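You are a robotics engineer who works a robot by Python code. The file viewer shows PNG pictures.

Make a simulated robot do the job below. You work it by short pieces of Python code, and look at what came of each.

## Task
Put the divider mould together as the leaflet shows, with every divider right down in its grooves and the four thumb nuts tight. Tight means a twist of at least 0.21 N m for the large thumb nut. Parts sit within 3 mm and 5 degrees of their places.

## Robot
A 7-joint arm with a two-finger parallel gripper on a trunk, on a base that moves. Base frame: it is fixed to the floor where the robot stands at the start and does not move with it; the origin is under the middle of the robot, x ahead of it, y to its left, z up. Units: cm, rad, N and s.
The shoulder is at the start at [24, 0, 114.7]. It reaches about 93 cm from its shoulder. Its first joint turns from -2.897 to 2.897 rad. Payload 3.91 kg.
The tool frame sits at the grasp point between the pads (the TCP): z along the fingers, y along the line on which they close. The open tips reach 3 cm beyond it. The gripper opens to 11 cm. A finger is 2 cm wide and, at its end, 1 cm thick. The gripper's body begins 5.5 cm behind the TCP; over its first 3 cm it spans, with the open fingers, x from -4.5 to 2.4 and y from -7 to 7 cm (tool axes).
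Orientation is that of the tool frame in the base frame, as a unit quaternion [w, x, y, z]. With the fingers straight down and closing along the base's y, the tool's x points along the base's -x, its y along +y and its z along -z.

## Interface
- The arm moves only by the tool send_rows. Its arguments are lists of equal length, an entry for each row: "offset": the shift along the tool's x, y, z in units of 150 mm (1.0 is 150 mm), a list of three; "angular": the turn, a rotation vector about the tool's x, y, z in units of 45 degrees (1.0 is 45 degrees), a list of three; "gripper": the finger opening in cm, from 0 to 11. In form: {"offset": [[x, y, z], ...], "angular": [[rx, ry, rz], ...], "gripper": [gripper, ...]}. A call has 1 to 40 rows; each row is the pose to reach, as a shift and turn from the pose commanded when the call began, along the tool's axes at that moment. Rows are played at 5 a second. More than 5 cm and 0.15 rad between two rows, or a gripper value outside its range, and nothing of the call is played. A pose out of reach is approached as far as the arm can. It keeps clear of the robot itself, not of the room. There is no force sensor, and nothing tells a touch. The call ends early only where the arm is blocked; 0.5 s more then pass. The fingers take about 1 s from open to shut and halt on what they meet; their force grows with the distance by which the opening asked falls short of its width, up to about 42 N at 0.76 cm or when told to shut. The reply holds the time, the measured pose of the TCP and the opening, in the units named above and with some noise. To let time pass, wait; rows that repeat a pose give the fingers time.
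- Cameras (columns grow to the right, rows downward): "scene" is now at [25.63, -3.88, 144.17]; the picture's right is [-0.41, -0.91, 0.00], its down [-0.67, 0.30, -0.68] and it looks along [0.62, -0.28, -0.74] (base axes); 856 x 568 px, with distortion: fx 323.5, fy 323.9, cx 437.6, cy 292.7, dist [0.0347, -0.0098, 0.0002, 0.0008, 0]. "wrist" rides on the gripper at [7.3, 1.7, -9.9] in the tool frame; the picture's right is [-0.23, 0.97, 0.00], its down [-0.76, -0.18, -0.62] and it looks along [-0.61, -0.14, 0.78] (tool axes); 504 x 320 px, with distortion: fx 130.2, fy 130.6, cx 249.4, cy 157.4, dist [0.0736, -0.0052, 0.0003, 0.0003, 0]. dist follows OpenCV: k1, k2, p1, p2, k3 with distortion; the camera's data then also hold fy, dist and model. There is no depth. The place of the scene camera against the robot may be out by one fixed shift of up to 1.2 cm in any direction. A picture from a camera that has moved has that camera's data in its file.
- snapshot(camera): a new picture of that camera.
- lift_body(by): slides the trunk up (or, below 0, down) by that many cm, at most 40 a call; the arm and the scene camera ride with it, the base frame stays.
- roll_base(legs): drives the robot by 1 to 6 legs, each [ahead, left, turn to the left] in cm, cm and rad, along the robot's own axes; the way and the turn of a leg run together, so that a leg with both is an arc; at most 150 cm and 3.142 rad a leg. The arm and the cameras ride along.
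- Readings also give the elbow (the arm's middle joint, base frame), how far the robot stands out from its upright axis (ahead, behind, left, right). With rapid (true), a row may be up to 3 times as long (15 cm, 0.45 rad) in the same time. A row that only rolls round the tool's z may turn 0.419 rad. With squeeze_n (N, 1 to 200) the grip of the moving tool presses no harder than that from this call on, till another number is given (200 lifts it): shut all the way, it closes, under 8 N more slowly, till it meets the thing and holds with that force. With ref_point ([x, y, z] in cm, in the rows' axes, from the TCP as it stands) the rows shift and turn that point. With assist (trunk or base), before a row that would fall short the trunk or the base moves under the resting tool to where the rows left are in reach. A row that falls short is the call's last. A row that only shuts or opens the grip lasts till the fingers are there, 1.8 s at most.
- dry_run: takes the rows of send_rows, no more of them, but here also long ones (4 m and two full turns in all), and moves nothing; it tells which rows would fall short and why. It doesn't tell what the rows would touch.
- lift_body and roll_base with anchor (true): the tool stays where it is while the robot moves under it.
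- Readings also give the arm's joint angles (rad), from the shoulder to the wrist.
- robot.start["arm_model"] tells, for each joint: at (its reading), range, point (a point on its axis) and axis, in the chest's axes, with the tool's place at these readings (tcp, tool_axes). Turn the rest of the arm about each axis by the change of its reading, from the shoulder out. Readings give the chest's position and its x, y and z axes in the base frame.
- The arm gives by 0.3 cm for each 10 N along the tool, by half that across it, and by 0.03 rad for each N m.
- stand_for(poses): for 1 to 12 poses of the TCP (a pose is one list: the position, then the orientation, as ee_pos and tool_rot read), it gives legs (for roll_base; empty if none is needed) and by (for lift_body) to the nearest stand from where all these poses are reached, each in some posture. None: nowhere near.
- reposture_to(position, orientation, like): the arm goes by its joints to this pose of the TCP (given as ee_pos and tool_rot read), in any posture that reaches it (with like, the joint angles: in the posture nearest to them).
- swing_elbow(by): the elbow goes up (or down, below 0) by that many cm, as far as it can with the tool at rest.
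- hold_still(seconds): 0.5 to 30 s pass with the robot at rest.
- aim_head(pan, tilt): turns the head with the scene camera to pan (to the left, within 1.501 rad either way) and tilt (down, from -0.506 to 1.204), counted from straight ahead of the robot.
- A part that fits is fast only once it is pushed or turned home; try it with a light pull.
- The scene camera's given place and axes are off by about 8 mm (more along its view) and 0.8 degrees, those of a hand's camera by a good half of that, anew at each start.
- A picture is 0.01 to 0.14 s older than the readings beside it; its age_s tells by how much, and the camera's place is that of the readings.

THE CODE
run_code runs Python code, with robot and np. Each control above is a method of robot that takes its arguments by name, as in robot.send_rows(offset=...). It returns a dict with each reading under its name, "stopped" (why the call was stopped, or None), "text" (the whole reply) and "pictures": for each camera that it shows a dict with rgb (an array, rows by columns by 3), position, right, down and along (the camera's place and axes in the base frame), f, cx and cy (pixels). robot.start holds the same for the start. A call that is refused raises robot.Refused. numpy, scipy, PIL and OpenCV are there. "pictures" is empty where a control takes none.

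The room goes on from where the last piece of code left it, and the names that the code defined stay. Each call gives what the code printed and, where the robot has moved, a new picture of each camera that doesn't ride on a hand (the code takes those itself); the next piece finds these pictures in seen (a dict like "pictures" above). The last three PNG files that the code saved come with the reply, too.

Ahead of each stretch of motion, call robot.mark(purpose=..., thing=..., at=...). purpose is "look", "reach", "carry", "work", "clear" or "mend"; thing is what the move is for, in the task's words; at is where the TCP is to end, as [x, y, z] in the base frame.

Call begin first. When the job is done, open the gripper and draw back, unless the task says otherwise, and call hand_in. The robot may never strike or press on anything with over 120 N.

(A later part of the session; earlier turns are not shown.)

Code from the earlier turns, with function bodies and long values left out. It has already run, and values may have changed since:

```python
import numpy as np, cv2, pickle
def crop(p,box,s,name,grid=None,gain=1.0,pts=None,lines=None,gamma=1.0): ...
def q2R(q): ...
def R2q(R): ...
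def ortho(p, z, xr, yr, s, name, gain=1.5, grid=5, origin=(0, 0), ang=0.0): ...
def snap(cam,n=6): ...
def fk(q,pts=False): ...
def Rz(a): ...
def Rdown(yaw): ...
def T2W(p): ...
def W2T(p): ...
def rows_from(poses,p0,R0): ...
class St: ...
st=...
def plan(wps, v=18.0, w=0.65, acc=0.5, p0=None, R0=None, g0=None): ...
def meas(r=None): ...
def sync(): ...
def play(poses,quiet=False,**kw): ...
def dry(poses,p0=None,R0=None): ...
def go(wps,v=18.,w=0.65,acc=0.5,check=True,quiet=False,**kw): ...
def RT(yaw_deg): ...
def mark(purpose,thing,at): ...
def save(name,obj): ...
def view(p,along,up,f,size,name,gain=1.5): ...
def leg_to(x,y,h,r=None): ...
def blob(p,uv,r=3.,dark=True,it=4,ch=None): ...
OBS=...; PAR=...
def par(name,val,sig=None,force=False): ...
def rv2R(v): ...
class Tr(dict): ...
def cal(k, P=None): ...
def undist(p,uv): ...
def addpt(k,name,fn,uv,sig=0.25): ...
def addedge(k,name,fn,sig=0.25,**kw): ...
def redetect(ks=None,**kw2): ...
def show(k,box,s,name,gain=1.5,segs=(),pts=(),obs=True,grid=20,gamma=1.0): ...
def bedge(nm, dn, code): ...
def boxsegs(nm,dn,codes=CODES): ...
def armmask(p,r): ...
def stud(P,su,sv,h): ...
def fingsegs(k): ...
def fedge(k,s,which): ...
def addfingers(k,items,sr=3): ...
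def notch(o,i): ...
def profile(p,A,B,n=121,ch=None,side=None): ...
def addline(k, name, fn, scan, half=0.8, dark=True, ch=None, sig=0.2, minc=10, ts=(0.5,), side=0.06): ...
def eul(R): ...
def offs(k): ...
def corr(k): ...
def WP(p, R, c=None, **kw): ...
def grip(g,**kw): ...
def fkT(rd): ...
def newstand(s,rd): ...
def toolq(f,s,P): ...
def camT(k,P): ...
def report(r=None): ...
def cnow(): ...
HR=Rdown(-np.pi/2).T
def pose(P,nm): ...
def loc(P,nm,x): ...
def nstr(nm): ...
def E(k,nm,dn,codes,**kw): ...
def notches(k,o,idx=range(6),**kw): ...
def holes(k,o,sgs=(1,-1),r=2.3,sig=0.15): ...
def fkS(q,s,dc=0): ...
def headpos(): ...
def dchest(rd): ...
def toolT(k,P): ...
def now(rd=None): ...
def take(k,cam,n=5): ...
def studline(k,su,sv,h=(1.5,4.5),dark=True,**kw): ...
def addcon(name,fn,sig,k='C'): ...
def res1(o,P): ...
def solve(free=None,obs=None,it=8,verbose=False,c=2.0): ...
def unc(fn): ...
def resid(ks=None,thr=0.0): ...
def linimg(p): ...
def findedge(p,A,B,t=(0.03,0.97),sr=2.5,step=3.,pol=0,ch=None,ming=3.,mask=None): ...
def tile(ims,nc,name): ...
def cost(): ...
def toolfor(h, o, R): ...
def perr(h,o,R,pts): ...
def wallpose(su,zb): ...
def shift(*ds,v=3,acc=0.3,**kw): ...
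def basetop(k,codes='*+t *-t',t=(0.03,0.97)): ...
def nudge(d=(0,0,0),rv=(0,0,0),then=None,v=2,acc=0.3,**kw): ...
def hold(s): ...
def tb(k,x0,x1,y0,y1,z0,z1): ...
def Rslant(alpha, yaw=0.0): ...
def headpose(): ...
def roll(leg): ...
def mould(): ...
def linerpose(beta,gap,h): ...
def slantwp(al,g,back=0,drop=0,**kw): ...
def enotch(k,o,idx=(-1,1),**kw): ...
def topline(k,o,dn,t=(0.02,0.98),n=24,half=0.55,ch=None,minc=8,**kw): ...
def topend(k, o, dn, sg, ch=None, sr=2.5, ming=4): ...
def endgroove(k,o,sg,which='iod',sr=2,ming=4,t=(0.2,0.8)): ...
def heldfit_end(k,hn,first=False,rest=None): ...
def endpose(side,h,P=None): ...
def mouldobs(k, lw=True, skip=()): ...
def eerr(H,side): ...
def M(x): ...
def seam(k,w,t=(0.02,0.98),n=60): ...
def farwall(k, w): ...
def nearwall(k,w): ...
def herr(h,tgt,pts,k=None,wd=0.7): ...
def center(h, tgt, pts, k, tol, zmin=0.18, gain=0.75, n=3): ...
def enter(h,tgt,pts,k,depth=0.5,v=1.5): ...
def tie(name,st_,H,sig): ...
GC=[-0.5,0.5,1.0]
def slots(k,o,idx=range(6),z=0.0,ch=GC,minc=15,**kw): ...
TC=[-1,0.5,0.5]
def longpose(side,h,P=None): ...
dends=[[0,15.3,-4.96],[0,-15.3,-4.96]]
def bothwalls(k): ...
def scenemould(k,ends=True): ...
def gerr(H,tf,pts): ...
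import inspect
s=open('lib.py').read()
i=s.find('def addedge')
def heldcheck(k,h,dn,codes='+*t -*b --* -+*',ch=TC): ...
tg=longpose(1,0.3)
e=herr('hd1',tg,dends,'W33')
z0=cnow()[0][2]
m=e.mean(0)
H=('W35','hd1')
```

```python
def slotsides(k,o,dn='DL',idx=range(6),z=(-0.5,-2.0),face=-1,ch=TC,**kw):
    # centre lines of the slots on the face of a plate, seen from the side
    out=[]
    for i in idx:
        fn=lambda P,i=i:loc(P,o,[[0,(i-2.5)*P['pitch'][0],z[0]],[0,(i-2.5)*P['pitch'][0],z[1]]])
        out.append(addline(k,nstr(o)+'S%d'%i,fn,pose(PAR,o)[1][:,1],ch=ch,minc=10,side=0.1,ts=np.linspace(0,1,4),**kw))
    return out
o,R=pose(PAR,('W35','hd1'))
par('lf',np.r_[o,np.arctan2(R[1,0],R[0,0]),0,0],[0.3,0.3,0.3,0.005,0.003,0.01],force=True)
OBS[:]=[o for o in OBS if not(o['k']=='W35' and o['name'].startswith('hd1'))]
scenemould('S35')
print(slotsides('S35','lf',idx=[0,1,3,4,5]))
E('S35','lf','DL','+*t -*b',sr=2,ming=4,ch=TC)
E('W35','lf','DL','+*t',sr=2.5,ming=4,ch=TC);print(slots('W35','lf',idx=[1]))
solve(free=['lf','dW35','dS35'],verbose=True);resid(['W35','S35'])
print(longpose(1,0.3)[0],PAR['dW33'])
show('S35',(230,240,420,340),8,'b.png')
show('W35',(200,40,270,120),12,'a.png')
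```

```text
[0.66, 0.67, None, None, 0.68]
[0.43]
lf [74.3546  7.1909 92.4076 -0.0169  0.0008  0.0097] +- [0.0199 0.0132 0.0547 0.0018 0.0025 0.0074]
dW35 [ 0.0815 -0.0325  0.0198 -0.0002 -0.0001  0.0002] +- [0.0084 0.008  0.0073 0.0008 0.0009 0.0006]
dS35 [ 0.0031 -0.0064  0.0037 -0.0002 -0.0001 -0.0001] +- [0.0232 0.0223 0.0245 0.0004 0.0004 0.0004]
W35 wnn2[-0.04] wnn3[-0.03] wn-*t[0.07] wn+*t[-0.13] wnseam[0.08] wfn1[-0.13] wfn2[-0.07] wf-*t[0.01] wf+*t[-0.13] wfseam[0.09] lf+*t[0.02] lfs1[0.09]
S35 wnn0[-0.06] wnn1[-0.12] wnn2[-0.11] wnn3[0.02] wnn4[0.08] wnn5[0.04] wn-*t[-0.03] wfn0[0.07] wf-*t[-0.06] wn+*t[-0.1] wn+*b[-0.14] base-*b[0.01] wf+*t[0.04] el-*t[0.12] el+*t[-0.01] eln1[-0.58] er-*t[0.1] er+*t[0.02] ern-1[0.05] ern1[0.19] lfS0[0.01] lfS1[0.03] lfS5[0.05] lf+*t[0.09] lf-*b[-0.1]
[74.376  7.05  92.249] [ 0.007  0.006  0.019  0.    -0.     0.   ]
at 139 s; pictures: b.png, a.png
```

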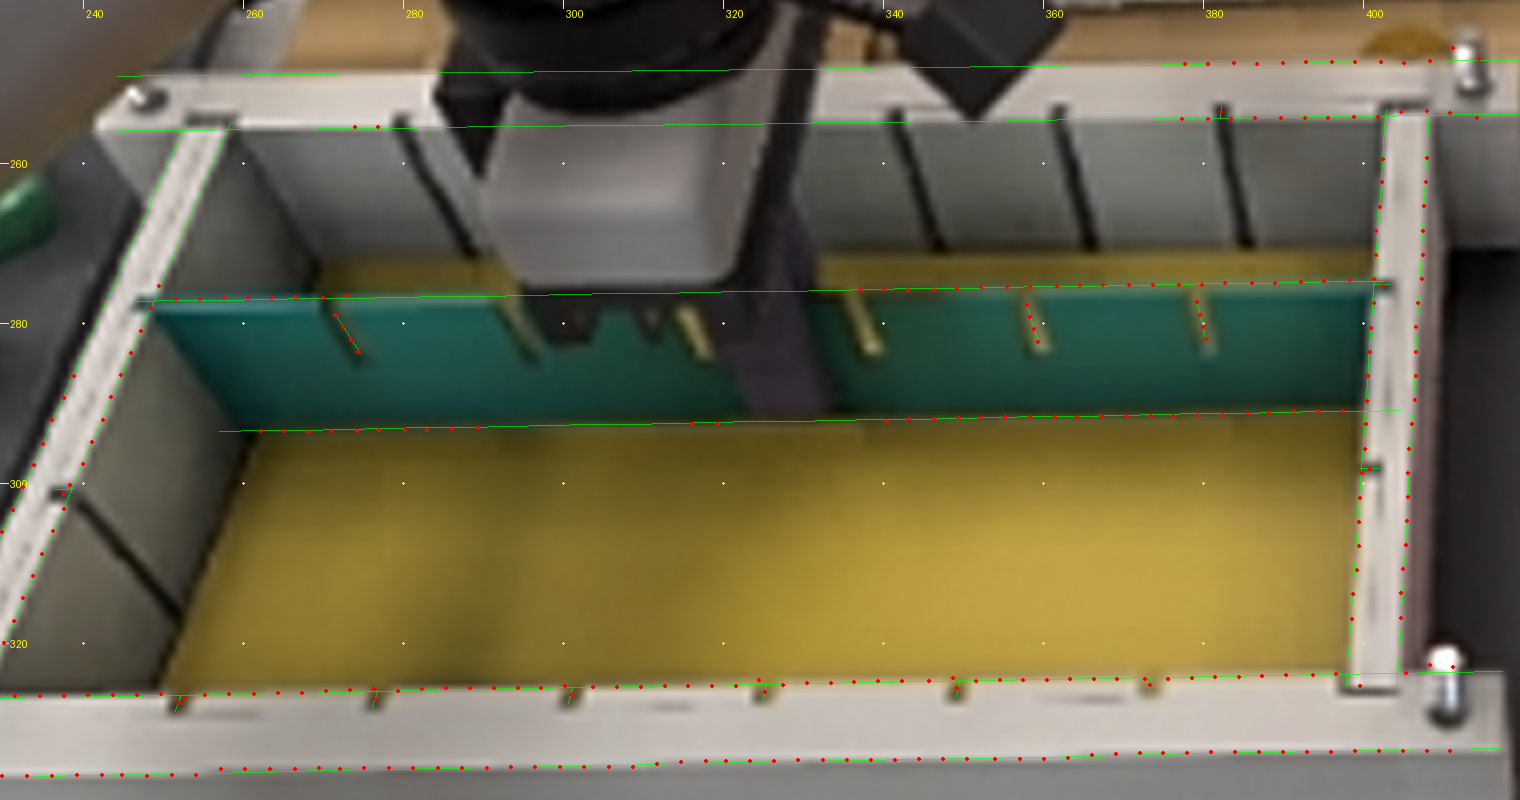

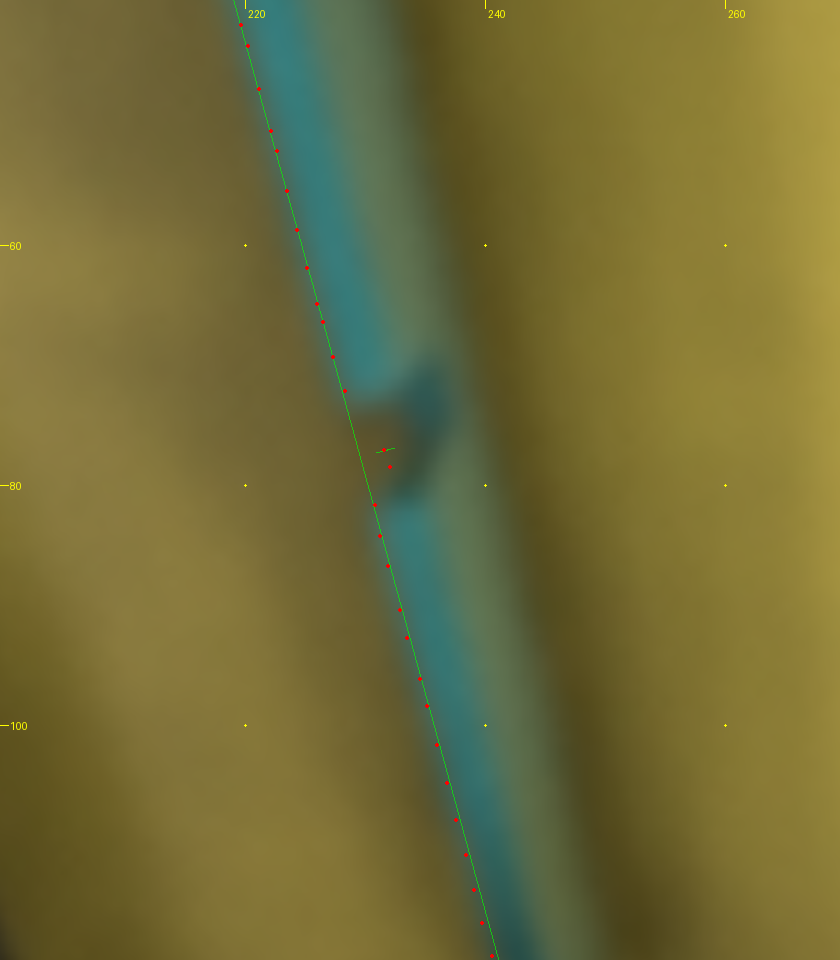

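```python
o35=now()[0].copy()
shift([0.02,-0.07,0.33],v=1.5)
print(now()[0]-o35)
take('S36','scene');take('W36','wrist');bothwalls('W36');solve(free=['dW36']);print(PAR['dW36'])
print(toolT('W36',PAR)[0]-toolT('W35',PAR)[0]);print(herr('hd1',tg,dends,'W36',wd=1.0),herr('hd1',tg,dends,'W36',wd=0.0))
```

```text
t 140.1 tool [74.422  7.216 91.815] yaw -91.03 [-2.2  3.3] | act-cmd [-0.125  0.245  0.294] [3.5 1.7 4.4] dq [-4.1  5.2 -3.7  0.7 -3.7  5.2 -0.9] | gap 0.23 q [-1.377, 1.517, 1.587, 1.864, 1.623, 1.573, 1.101] cz 114.51 
[ 0.103 -0.08   0.057]
[ 0.028 -0.003 -0.023 -0.     0.     0.   ]
[ 0.05  -0.051  0.014]
[[0.053 0.055 0.115]
 [0.065 0.055 0.107]] [[0.027 0.059 0.141]
 [0.038 0.059 0.126]]
at 140 s; pictures: scene
```

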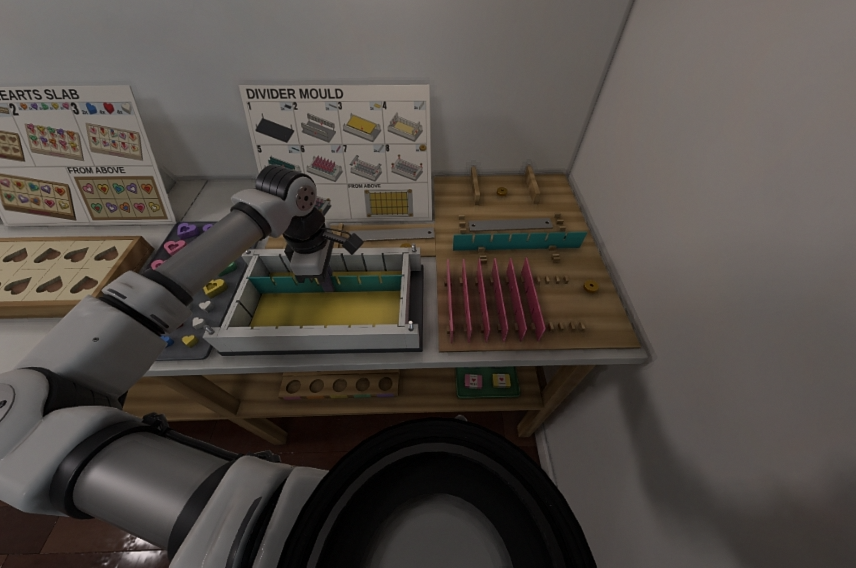

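```python
shift([-0.02,-0.08,0.1],v=1.0)
take('S37','scene');take('W37','wrist');bothwalls('W37');solve(free=['dW37']);print(PAR['dW37'])
print(toolT('W37',PAR)[0]-toolT('W35',PAR)[0]);print(herr('hd1',tg,dends,'W37',wd=1.0))
OBS[:]=[o for o in OBS if not(o['k']=='W35' and o['name'].startswith('lf')) and not(o['k']=='S35' and o['name'].startswith('lf'))]
o,R=pose(PAR,('W37','hd1'))
par('lf',np.r_[o,np.arctan2(R[1,0],R[0,0]),0,0],[0.3,0.3,0.05,0.005,0.003,0.005],force=True)
scenemould('S37');print(slotsides('S37','lf',idx=[0,1,3,4,5]));E('S37','lf','DL','+*t -*b',sr=2,ming=4,ch=TC)
E('W37','lf','DL','+*t',sr=2.5,ming=4,ch=TC);print(slots('W37','lf',idx=[1]))
solve(free=['lf','dW37','dS37'],verbose=['lf']);resid(['W37','S37'])
print(longpose(1,0.3)[0])
```

```text
t 140.7 tool [74.394  7.113 91.815] yaw -90.91 [-3.3  1.3] | act-cmd [-0.133  0.223  0.194] [ 2.4 -0.3  6.4] dq [-5.4  3.2 -2.5  2.2 -1.5  2.5 -3.2] | gap 0.23 q [-1.379, 1.517, 1.587, 1.869, 1.623, 1.571, 1.096] cz 114.29 
[ 0.012  0.01  -0.026  0.     0.001 -0.001]
[ 0.005 -0.141  0.011]
[[ 0.001 -0.038  0.1  ]
 [ 0.044 -0.039  0.115]]
[0.67, 0.66, None, None, 0.69]
[0.43]
lf [74.3775  7.0594 92.382  -0.0176  0.0007  0.0028] +- [0.0178 0.0127 0.037  0.0018 0.0025 0.0045]
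W37 wnn2[-0.16] wnn3[-0.13] wn-*t[0.06] wn+*t[-0.14] wnseam[0.09] wfn1[-0.25] wfn2[-0.14] wf-*t[0.03] wf+*t[-0.14] wfseam[0.13] lf+*t[-0.01] lfs1[0.12]
S37 wnn0[-0.07] wnn1[-0.1] wnn2[-0.09] wnn3[0.1] wnn4[-0.02] wnn5[-0.] wn-*t[0.] wfn0[0.11] wf-*t[-0.06] wn+*t[-0.07] wn+*b[-0.13] base-*b[-0.01] wf+*t[-0.04] el-*t[0.08] el+*t[-0.07] eln1[-0.43] er-*t[0.1] er+*t[0.02] ern-1[-0.07] ern1[0.08] lfS0[0.03] lfS1[0.04] lfS5[0.03] lf+*t[0.24] lf-*b[-0.13]
[74.376  7.05  92.249]
at 141 s; pictures: scene
```

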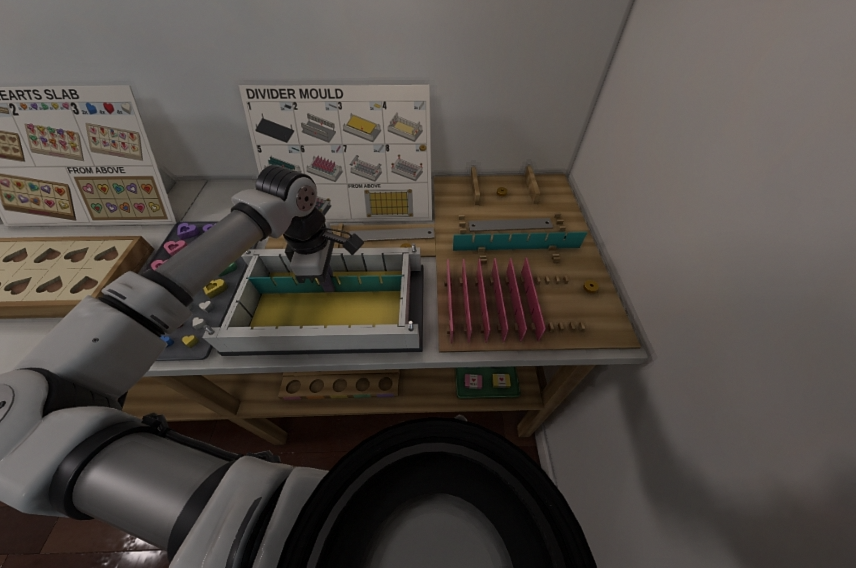

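```python
print(PAR['d1'].round(3))
print(E('S37','d1','DL','+*t -*b --* -+*',sr=2.5,ming=4,ch=TC),slotsides('S37','d1'))
print([(o['name'],np.round(np.median(res1(o,PAR)),2)) for o in OBS if o['k']=='S37' and o['name'].startswith('d1')])
solve(free=['d1'],verbose=True)
show('S37',(440,200,610,270),8,'a.png')
C0=(np.array([-0.12,0.15,0.1]),rv2R(np.array([2,3,4.5])/1000))
d=PAR['d1'];yaw=-90+np.degrees(d[3])
w=[dict(p=st.p+T2W([0,0,5.5]),g=1.7,r=2.5,v=14),WP([d[0]-6,d[1]+22,99],yaw,C0,r=8),WP([d[0],d[1],98.5],yaw,C0,r=3),WP([d[0],d[1],94.6],yaw,C0,v=10)]
print(dry(plan(w,g0=1.7)))
```

```text
[ 87.029 -34.762  90.572  -0.012   0.      0.   ]
[43, 37, 6, 5] [0.73, 0.73, 0.72, 0.73, 0.74, 0.73]
[('d1+*t', np.float64(0.32)), ('d1-*b', np.float64(-0.17)), ('d1--*', np.float64(-0.13)), ('d1-+*', np.float64(0.15)), ('d1S0', np.float64(-0.16)), ('d1S1', np.float64(-0.12)), ('d1S2', np.float64(-0.17)), ('d1S3', np.float64(-0.15)), ('d1S4', np.float64(-0.11)), ('d1S5', np.float64(-0.07))]
d1 [ 87.0277 -34.7653  90.5733  -0.0116   0.       0.    ] +- [0.0059 0.004  0.0091 0.0009 0.     0.    ]
every row is in reach
at 141 s; pictures: scene, a.png
```

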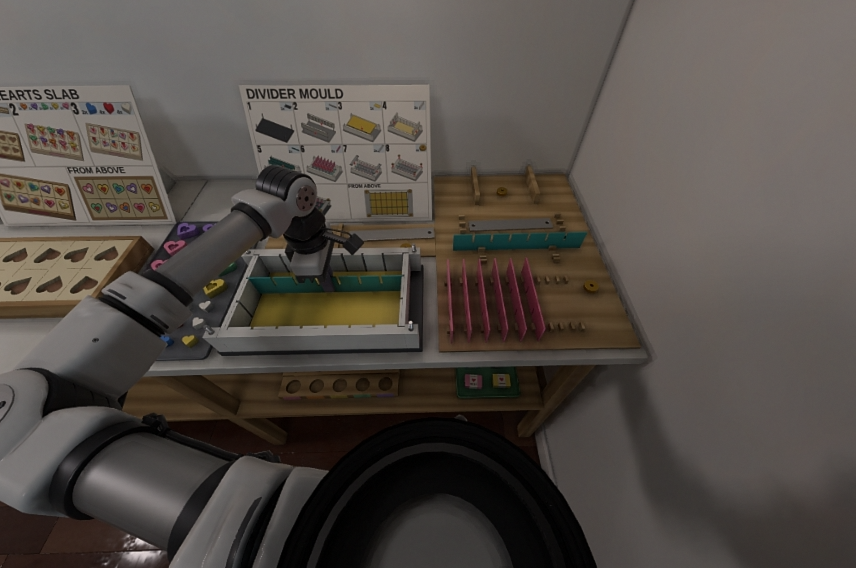

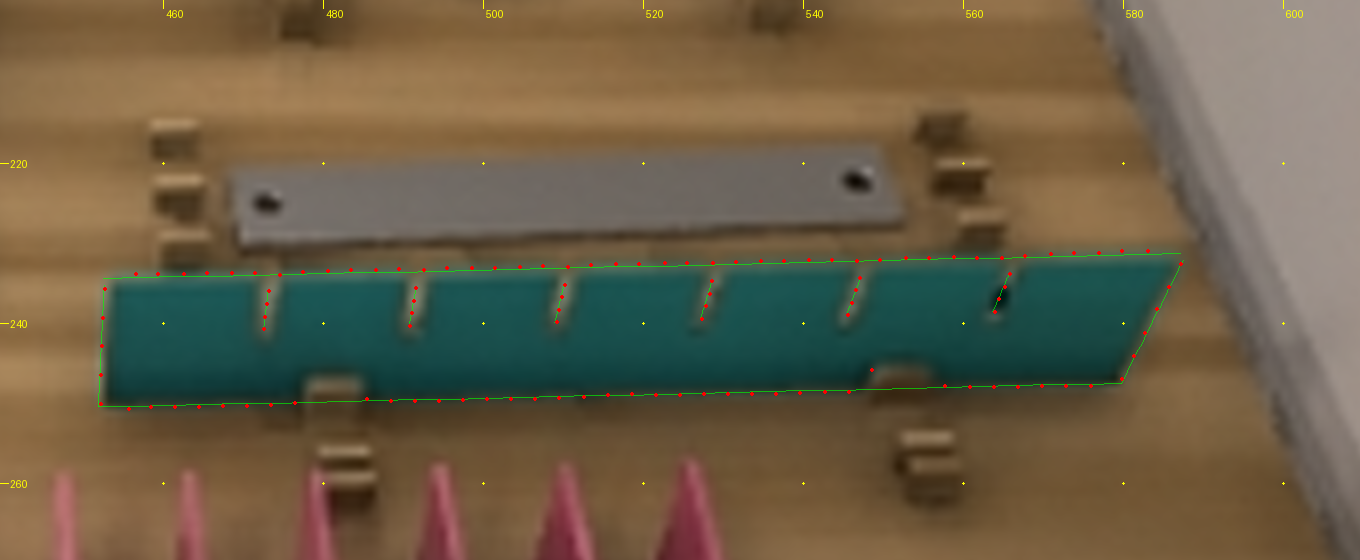

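```python
mark('clear','long divider',st.p+T2W([0,0,5.5]))
grip(1.7)
mark('reach','long divider',T2W([d[0],d[1],90.15]))
w=[dict(p=st.p+T2W([0,0,6.5]),g=1.7,r=2.5,v=14),WP([d[0]-6,d[1]+22,100],yaw,C0,r=8),WP([d[0],d[1],98.5],yaw,C0,r=3),WP([d[0],d[1],94.6],yaw,C0,v=10)]
go(w)
take('W38','wrist');take('S38','scene')
print(topline('W38','d1','DL',ch=GC),slots('W38','d1'))
scenemould('S38');print(slotsides('S38','lf'));E('S38','lf','DL','+*t -*b',sr=2,ming=4,ch=TC)
solve(free=['dW38','dS38']);resid(['W38','S38']);print(PAR['dW38'])
show('W38',(60,0,440,220),4,'a.png',segs=fingsegs('W38') if fingsegs.__code__.co_argcount==1 else [])
show('S38',(190,220,440,370),6,'b.png')
```

```text
t 141.5 tool [74.367  7.041 91.723] yaw -91.03 [-3.3  1.6] | act-cmd [-0.159  0.15   0.102] [2.4 0.  4.4] dq [-5.2  2.1 -0.9  3.9 -0.2  1.6 -3.1] | gap 1.7 q [-1.379, 1.515, 1.588, 1.871, 1.625, 1.571, 1.096] cz 114.3 
t 145.8 tool [ 87.191 -34.836  94.64 ] yaw -90.99 [-3.7 -0.2] | act-cmd [0.043 0.079 0.14 ] [-1.7  2.8 -1.2] dq [-1.   0.9 -2.5 -2.8 -3.7  2.6  4.9] | gap 1.7 q [-0.323, 1.597, 1.58, 1.363, 1.541, 1.564, 0.548] cz 114.19 
0.52 [None, 0.41, None, None, None, None]
[None, None, None, 0.67, 0.67, 0.69]
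W38 d1top[-0.02] d1s1[0.01]
S38 wnn0[-0.] wnn1[0.07] wnn2[0.14] wn-*t[0.05] wfn4[-0.16] wfn5[-0.16] wf-*t[0.02] wn+*t[-0.06] wn+*b[-0.09] base-*b[0.01] wf+*t[0.02] el-*t[0.11] el+*t[0.02] eln-1[-0.32] eln1[-0.48] lfS3[-0.24] lfS4[-0.11] lfS5[-0.] lf+*t[-0.01] lf-*b[-0.35]
[ 0.032  0.006  0.003 -0.    -0.     0.   ]
at 146 s; pictures: scene, a.png, b.png
```

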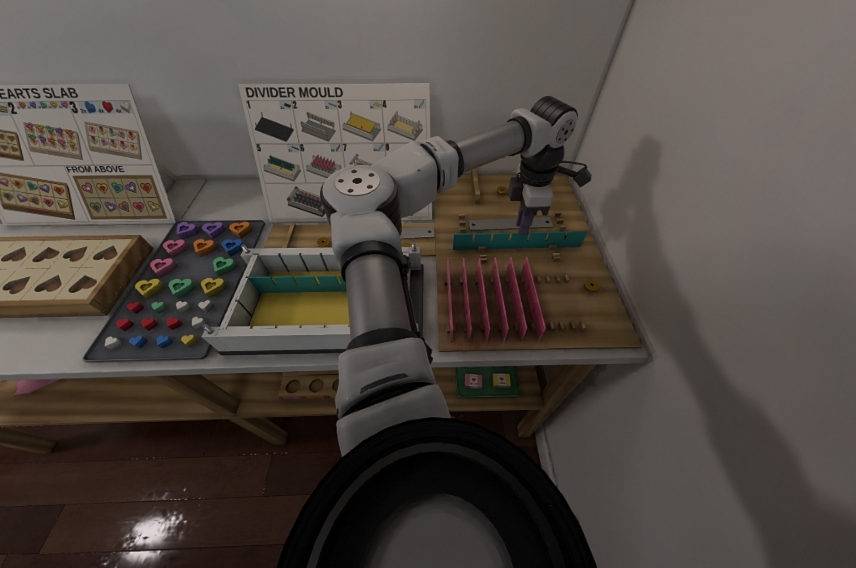

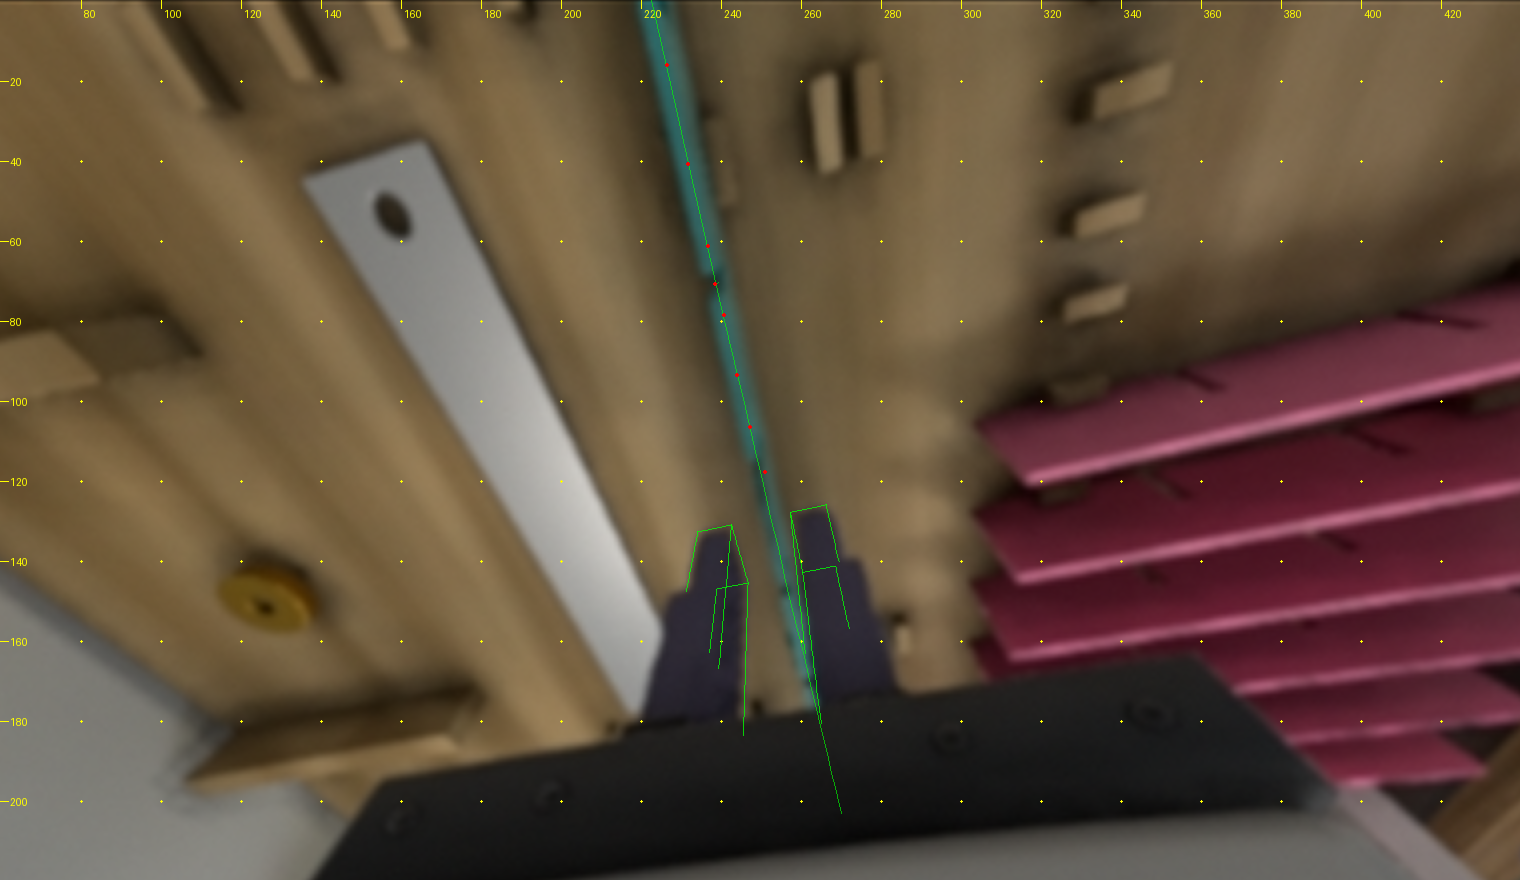

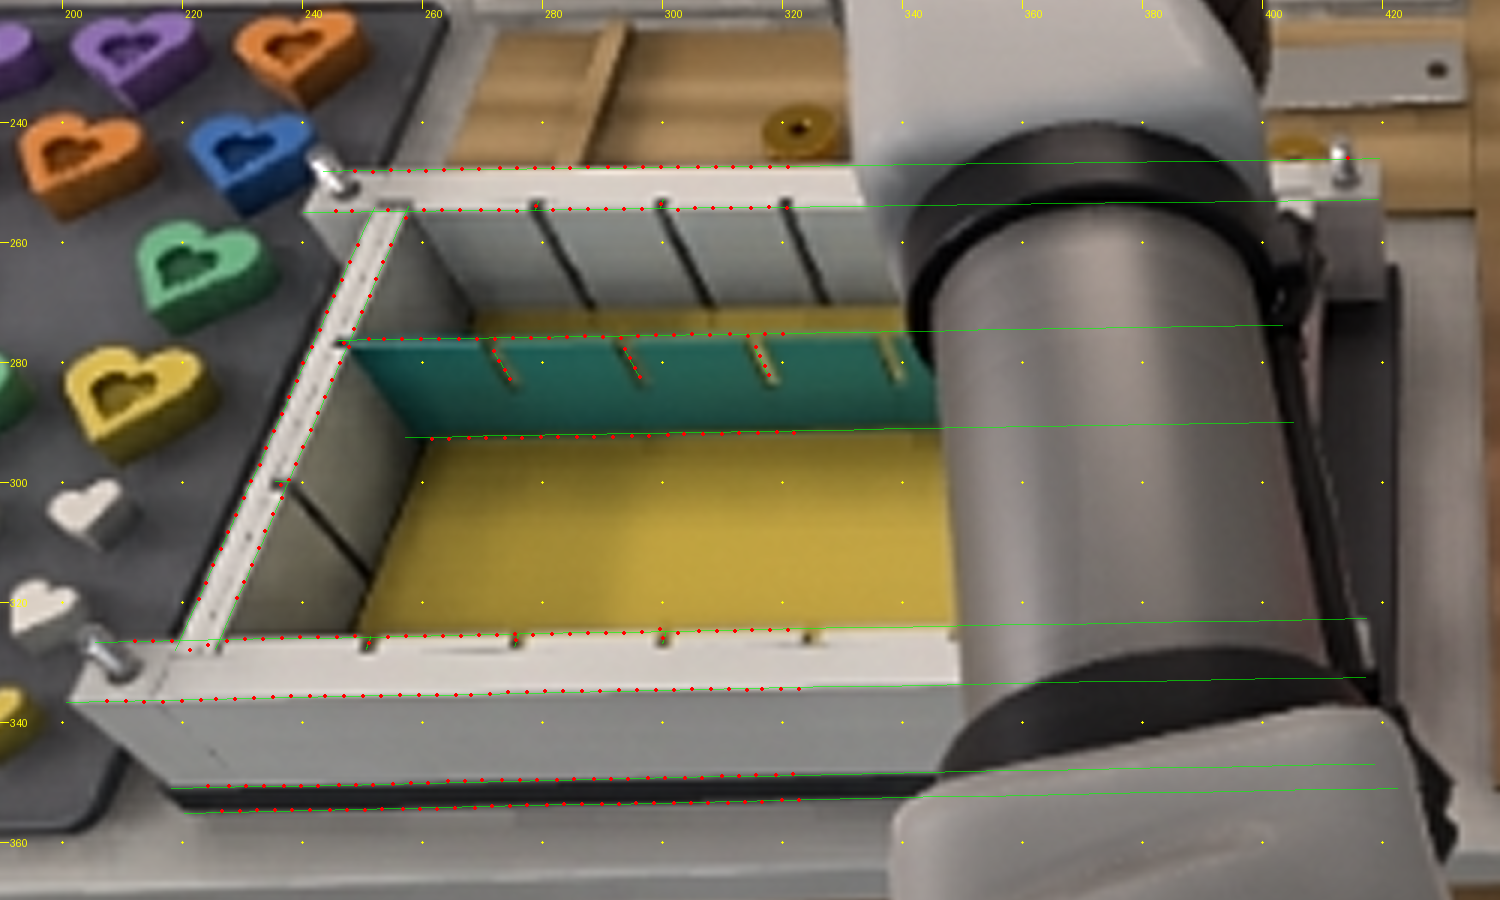

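```python
d=PAR['d1'];o=toolT('W38',PAR)[0]
e=np.array([d[0],d[1],90.1])-o
go([dict(p=st.p+T2W([e[0],e[1],-1.5]),r=1),dict(p=st.p+T2W(e))],v=7,acc=0.35,check=False)
grip(0,squeeze_n=40)
take('W39','wrist');take('S39','scene')
o,R=toolT('W39',PAR);Hm=R@HR
q=Hm.T@(d[:3]-o);print(q)
par('hd2',[0,q[1],q[2],0,0,0],[0.03,0.2,0.2,0.004,0.01,0.004],force=True)
H=('W39','hd2')
E('W39',H,'DL','+*t -*b',sr=2.5,ming=4,ch=TC);print(slots('W39',H,idx=[1]))
addcon('hd2rest',lambda P,H=H:loc(P,H,[[0,8,0],[0,-8,0]])[:,2]-P['d1'][2],0.05)
addcon('hd2v',lambda P,H=H:loc(P,H,[0,0,0])[1]-P['d1'][1],0.04)
addcon('hd2mid',lambda P:P['hd2'][0]-P['hd2'][5]*1.8,0.02)
solve(free=['hd2','dW39'],verbose=True);resid(['W39'])
show('W39',(60,0,440,220),4,'a.png')
```

```text
t 147.3 tool [ 86.91  -34.508  89.952] yaw -90.91 [-2.8  1.3] | act-cmd [-0.043  0.342 -0.005] [-0.7  4.3  0.2] dq [-7.9 -0.6 -0.5  4.1 -3.1  2.   3.9] | gap 1.7 q [-0.332, 1.539, 1.632, 1.374, 1.587, 1.503, 0.543] cz 114.19 
t 148.1 tool [ 86.97  -34.539  89.952] yaw -90.52 [-4.  -0.6] | act-cmd [ 0.017  0.312 -0.005] [-2.   2.4  7.1] dq [-7.4 -0.8 -0.8  3.  -2.   0.2 -2.5] | gap 0.23 q [-0.332, 1.539, 1.632, 1.374, 1.588, 1.501, 0.536] cz 114.18 
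[ 0.06  -0.229  0.621]
[0.41]
hd2 [-0.0144 -0.2382  0.5912 -0.0044  0.0044 -0.0036] +- [0.0142 0.012  0.0555 0.0021 0.0041 0.0028]
dW39 [ 0.      0.0055  0.0196 -0.      0.     -0.    ] +- [0.05   0.0321 0.0469 0.001  0.001  0.001 ]
W39 hd2+*t[-0.13] hd2-*b[0.11] hd2s1[0.01]
at 148 s; pictures: scene, a.png
```

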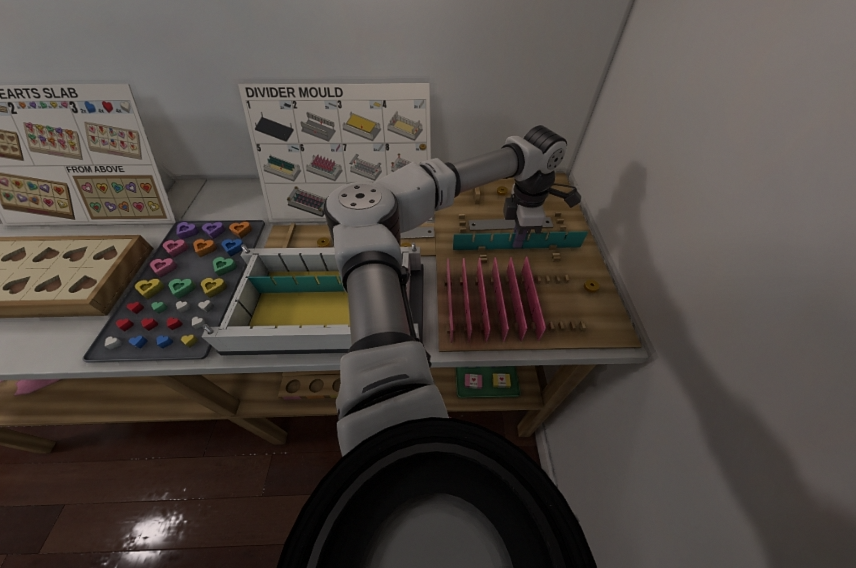

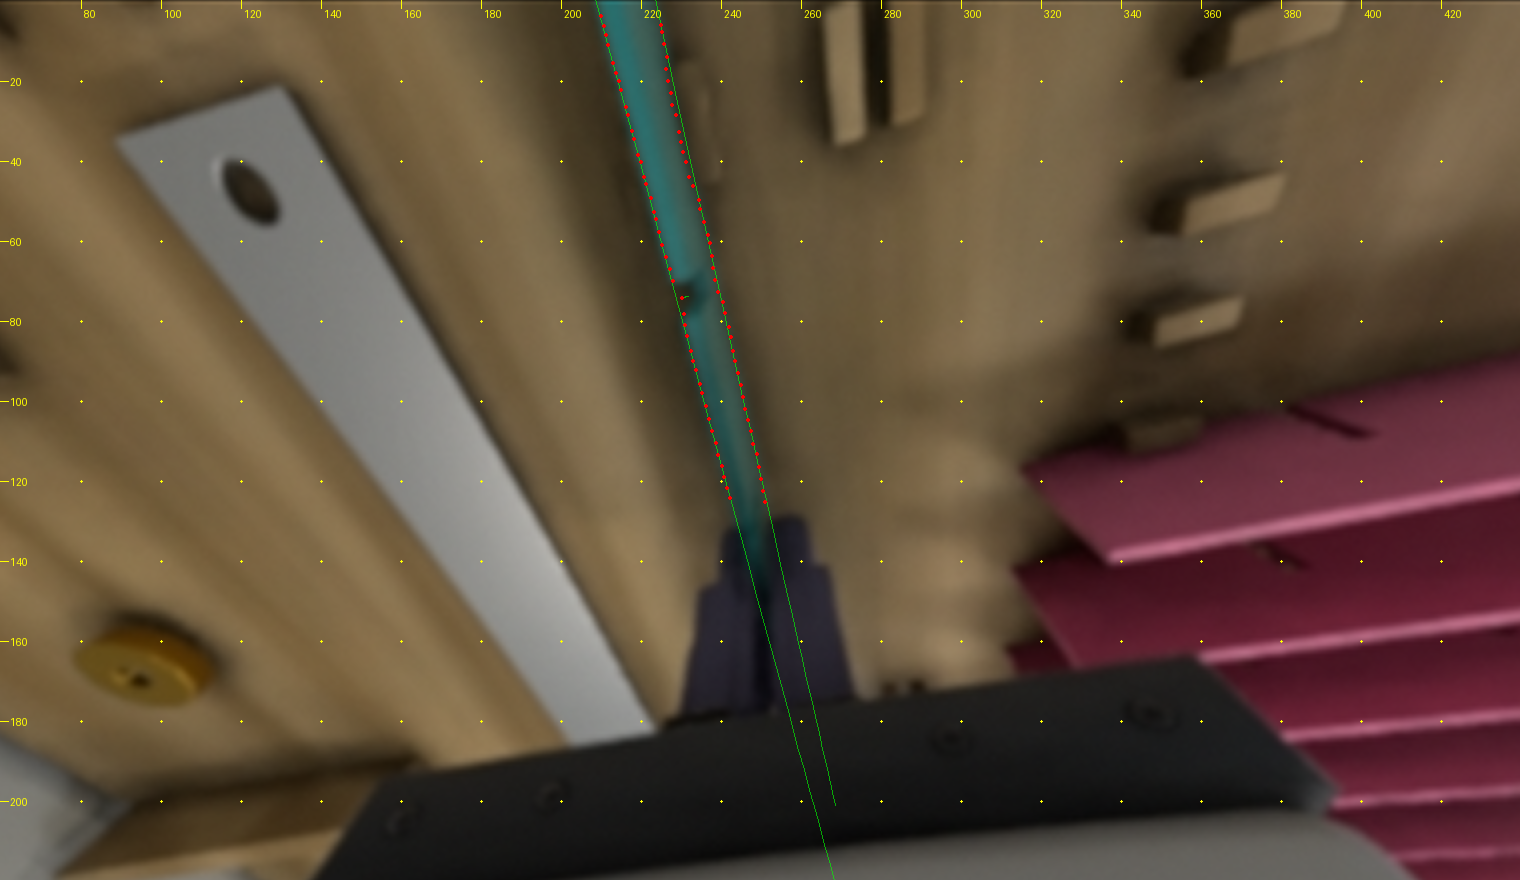

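```python
tg=longpose(-1,5.48)
p,R=toolfor('hd2',*longpose(-1,5.48+0.7))
mark('carry','long divider',T2W(toolfor('hd2',*longpose(-1,0.35))[0]))
C1=(np.array([-0.1,0.16,0.04]),rv2R(np.array([1,5,4.2])/1000))
w=[dict(p=st.p+T2W([0,0,2.5]),v=7),dict(p=st.p+T2W([0,0,11.6]),r=3.5),WP(p+[0,0,101.6-p[2]],R,C1,r=2.5),WP(p,R,C1,v=7)]
go(w)
take('W40','wrist');take('S40','scene')
H=('W40','hd2');print(bothwalls('W40'))
E('W40',H,'DL','+*t -*b',sr=2.5,ming=4,ch=TC);print(slots('W40',H,idx=[1]))
print(topline('W40','lf','DL',ch=GC),slots('W40','lf',idx=[0,1,2,3]))
scenemould('S40');E('S40',('S40','hd2'),'DL','+*t -*b --* -+*',sr=2.5,ming=4,ch=TC)
solve(free=['hd2','dW40','dS40','dW39'],verbose=True);resid(['W40','S40'])
print(herr('hd2',tg,dends,'W40'))
show('W40',(60,0,440,220),4,'a.png')
show('S40',(190,220,440,370),6,'b.png')
```

```text
t 153.0 tool [68.658  7.602 97.517] yaw -91.02 [-5.  -1.2] | act-cmd [-0.164  0.328  0.02 ] [0.4 0.1 2.8] dq [-7.9 -0.  -0.5 -0.6  0.1  0.8  5.7] | gap 0.24 q [-1.527, 1.569, 1.449, 2.039, 1.513, 1.677, 1.073] cz 113.42 
[[None, 0.51, 0.46, 0.41, 0.43, None], [0.41, 0.38, 0.39, 0.48, 0.56, None]]
[0.48]
0.44 [None, 0.49, 0.57, 0.65]
hd2 [ 0.0006 -0.2315  0.5822 -0.0038  0.0018 -0.0009] +- [0.0104 0.009  0.0329 0.0012 0.0026 0.0022]
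dW40 [-0.0108 -0.0531  0.0528 -0.      0.0004 -0.0007] +- [0.0103 0.0098 0.012  0.0009 0.0009 0.0006]
dS40 [ 0.0021 -0.0049 -0.0033 -0.0001  0.      0.0001] +- [0.023  0.022  0.0242 0.0004 0.0004 0.0004]
dW39 [ 0.      0.0016  0.0256  0.0001 -0.     -0.    ] +- [0.05   0.0317 0.0363 0.001  0.001  0.001 ]
W40 wnn1[-0.02] wnn2[0.01] wnn3[0.] wnn4[-0.02] wn-*t[-0.07] wn+*t[-0.15] wnseam[0.13] wfn0[-0.38] wfn1[-0.15] wfn2[-0.03] wfn3[0.05] wfn4[0.02] wf-*t[0.06] wf+*t[-0.03] wfseam[0.18] hd2+*t[0.23] hd2-*b[0.02] hd2s1[-0.33] lftop[-0.31] lfs1[1.36] lfs2[1.1] lfs3[0.75]
S40 wnn0[-0.06] wnn1[0.12] wnn2[0.12] wnn3[-0.02] wnn4[0.12] wnn5[0.08] wn-*t[0.22] wfn0[-0.02] wf-*t[0.07] wn+*t[0.13] wn+*b[-0.15] base-*b[0.03] wf+*t[0.] el-*t[0.1] el+*t[-0.04] er-*t[0.1] er+*t[-0.] ern-1[-0.02] ern1[0.02] hd2+*t[0.1] hd2-*b[-0.17] hd2--*[0.06] hd2-+*[0.18]
[[-0.031  0.122  0.66 ]
 [-0.07   0.123  0.756]]
at 153 s; pictures: scene, a.png, b.png
```

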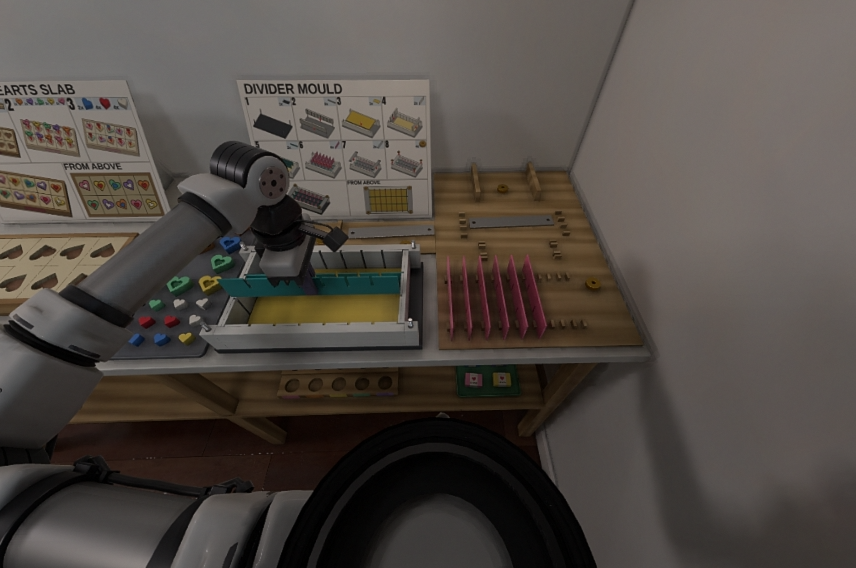

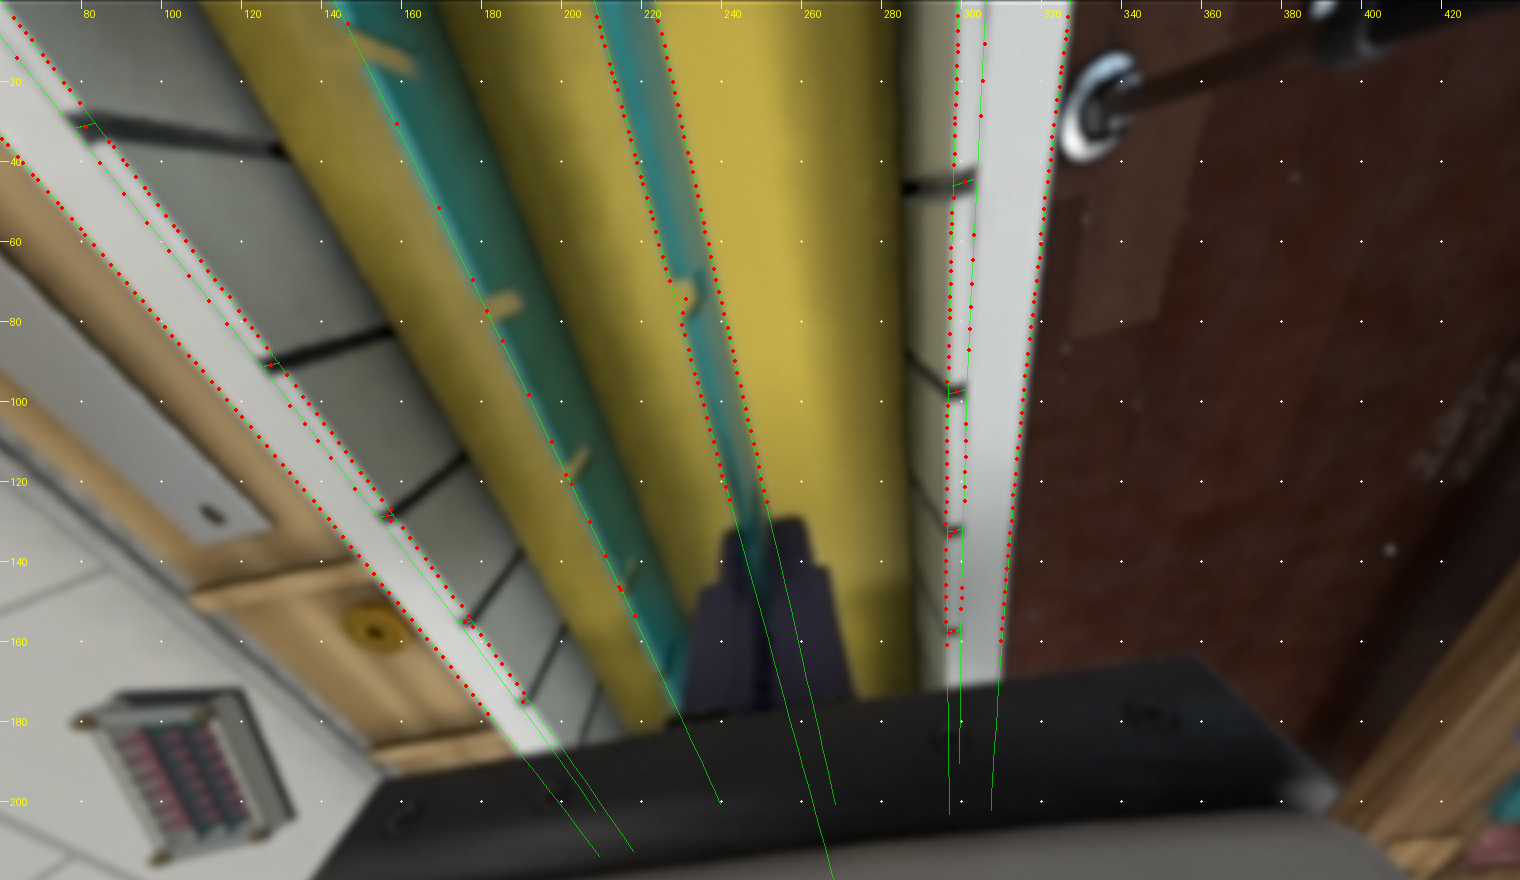

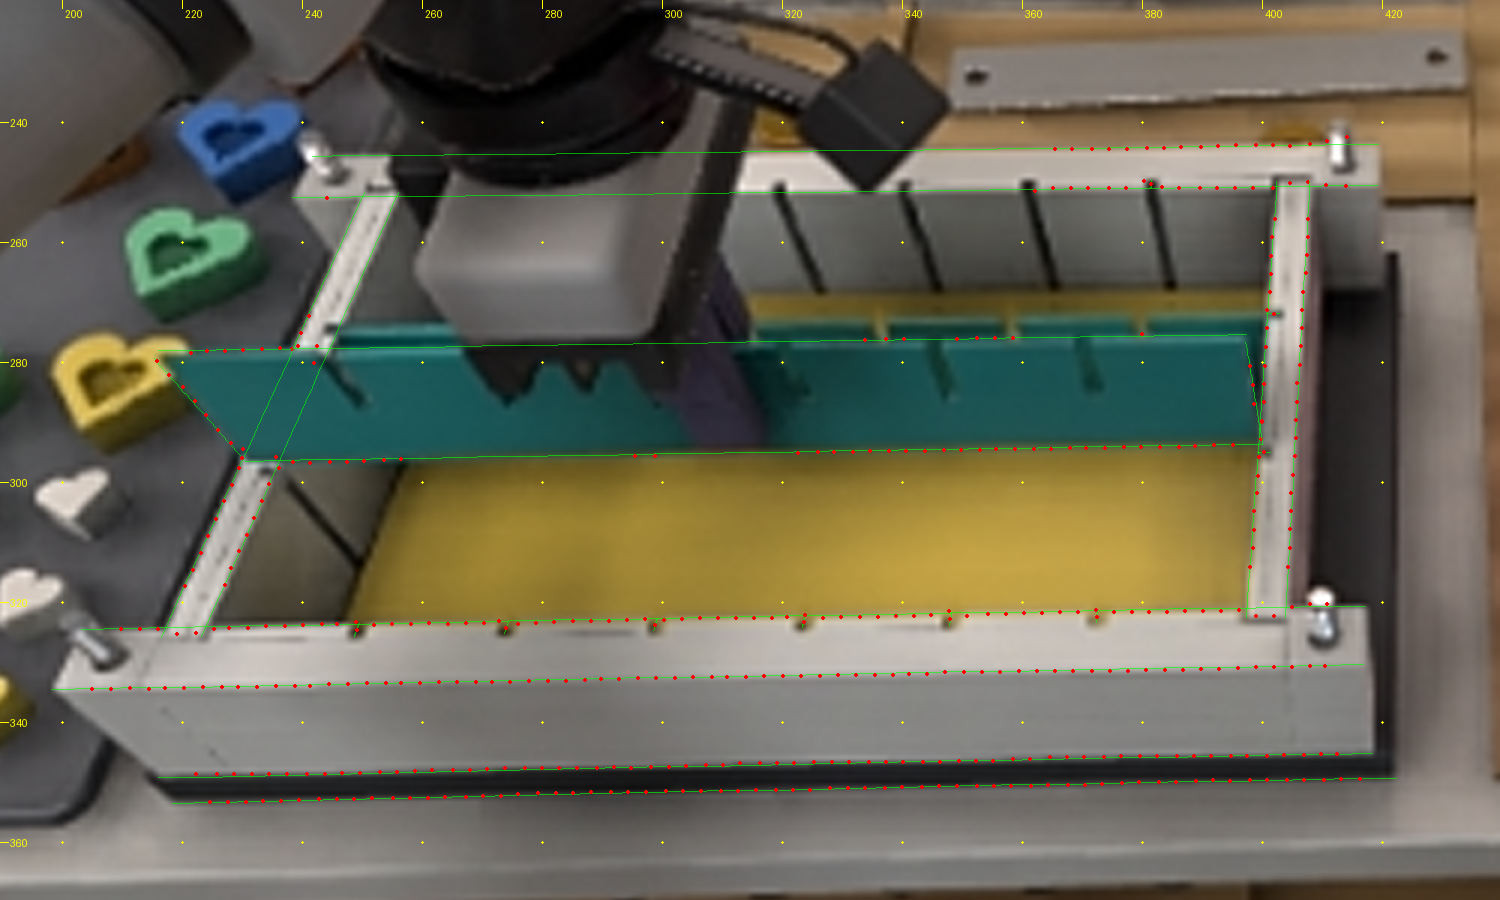

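```python
OBS[:]=[o for o in OBS if not(o['k'] in('W37','S37') and o['name'].startswith('lf'))]
par('lf',[74.376,7.05,92.32,-0.02,0,0],[0.1,0.3,0.05,0.004,0.002,0.01],force=True)
for it in range(2):
    print(slotsides('W40','lf',idx=[0,1,2,3],z=(-0.4,-1.5)),slots('W40','lf',idx=[0,1,2,3]))
    E('W40','lf','DL','+*t -*b',sr=2.5,ming=4,ch=TC,t=(0.02,0.6))
    OBS[:]=[o for o in OBS if not(o['k']=='W40' and o['name']=='lftop')]
    solve(free=['lf','dW40','dS38'],verbose=True)
resid(['W40','S38'])
show('W40',(130,0,250,160),8,'a.png')
```

```text
[0.42, 0.52, 0.58, 0.8] [None, 0.5, 0.58, 0.64]
lf [74.3137  6.9418 92.3926 -0.0153  0.0007  0.0033] +- [0.0162 0.0104 0.0269 0.0015 0.0018 0.0044]
dW40 [-0.0176 -0.053   0.044  -0.0001  0.     -0.0009] +- [0.0107 0.0096 0.0121 0.0009 0.0009 0.0006]
dS38 [-0.0027 -0.0094  0.0019 -0.0001  0.0001 -0.0002] +- [0.0242 0.024  0.0262 0.0004 0.0004 0.0004]
[None, 0.51, 0.57, 0.8] [None, 0.5, 0.58, 0.64]
lf [74.316   6.9428 92.3827 -0.0149  0.0011  0.003 ] +- [0.0181 0.011  0.0298 0.0016 0.0018 0.0044]
dW40 [-0.0173 -0.0531  0.0448 -0.0001  0.     -0.0009] +- [0.0107 0.0096 0.0121 0.0009 0.0009 0.0006]
dS38 [-0.0028 -0.0091  0.0016 -0.0001  0.0001 -0.0002] +- [0.0242 0.024  0.0262 0.0004 0.0004 0.0004]
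S38 wnn0[-0.13] wnn1[-0.06] wnn2[0.01] wn-*t[0.04] wfn4[-0.03] wfn5[-0.04] wf-*t[0.03] wn+*t[-0.08] wn+*b[-0.1] base-*b[0.02] wf+*t[0.03] el-*t[-0.01] el+*t[-0.1] eln-1[-0.31] eln1[-0.46] lfS3[0.] lfS4[0.06] lfS5[0.09] lf+*t[0.25] lf-*b[-0.03]
W40 wnn1[-0.07] wnn2[-0.03] wnn3[-0.02] wnn4[-0.02] wn-*t[-0.04] wn+*t[-0.14] wnseam[0.16] wfn0[-0.33] wfn1[-0.11] wfn2[0.] wfn3[0.09] wfn4[0.06] wf-*t[-0.01] wf+*t[-0.09] wfseam[0.11] hd2+*t[0.23] hd2-*b[0.02] hd2s1[-0.33] lfS1[-0.02] lfS2[0.04] lfS3[0.17] lfs1[0.07] lfs2[0.22] lfs3[0.16] lf+*t[0.12] lf-*b[0.08]
at 153 s; pictures: a.png
```

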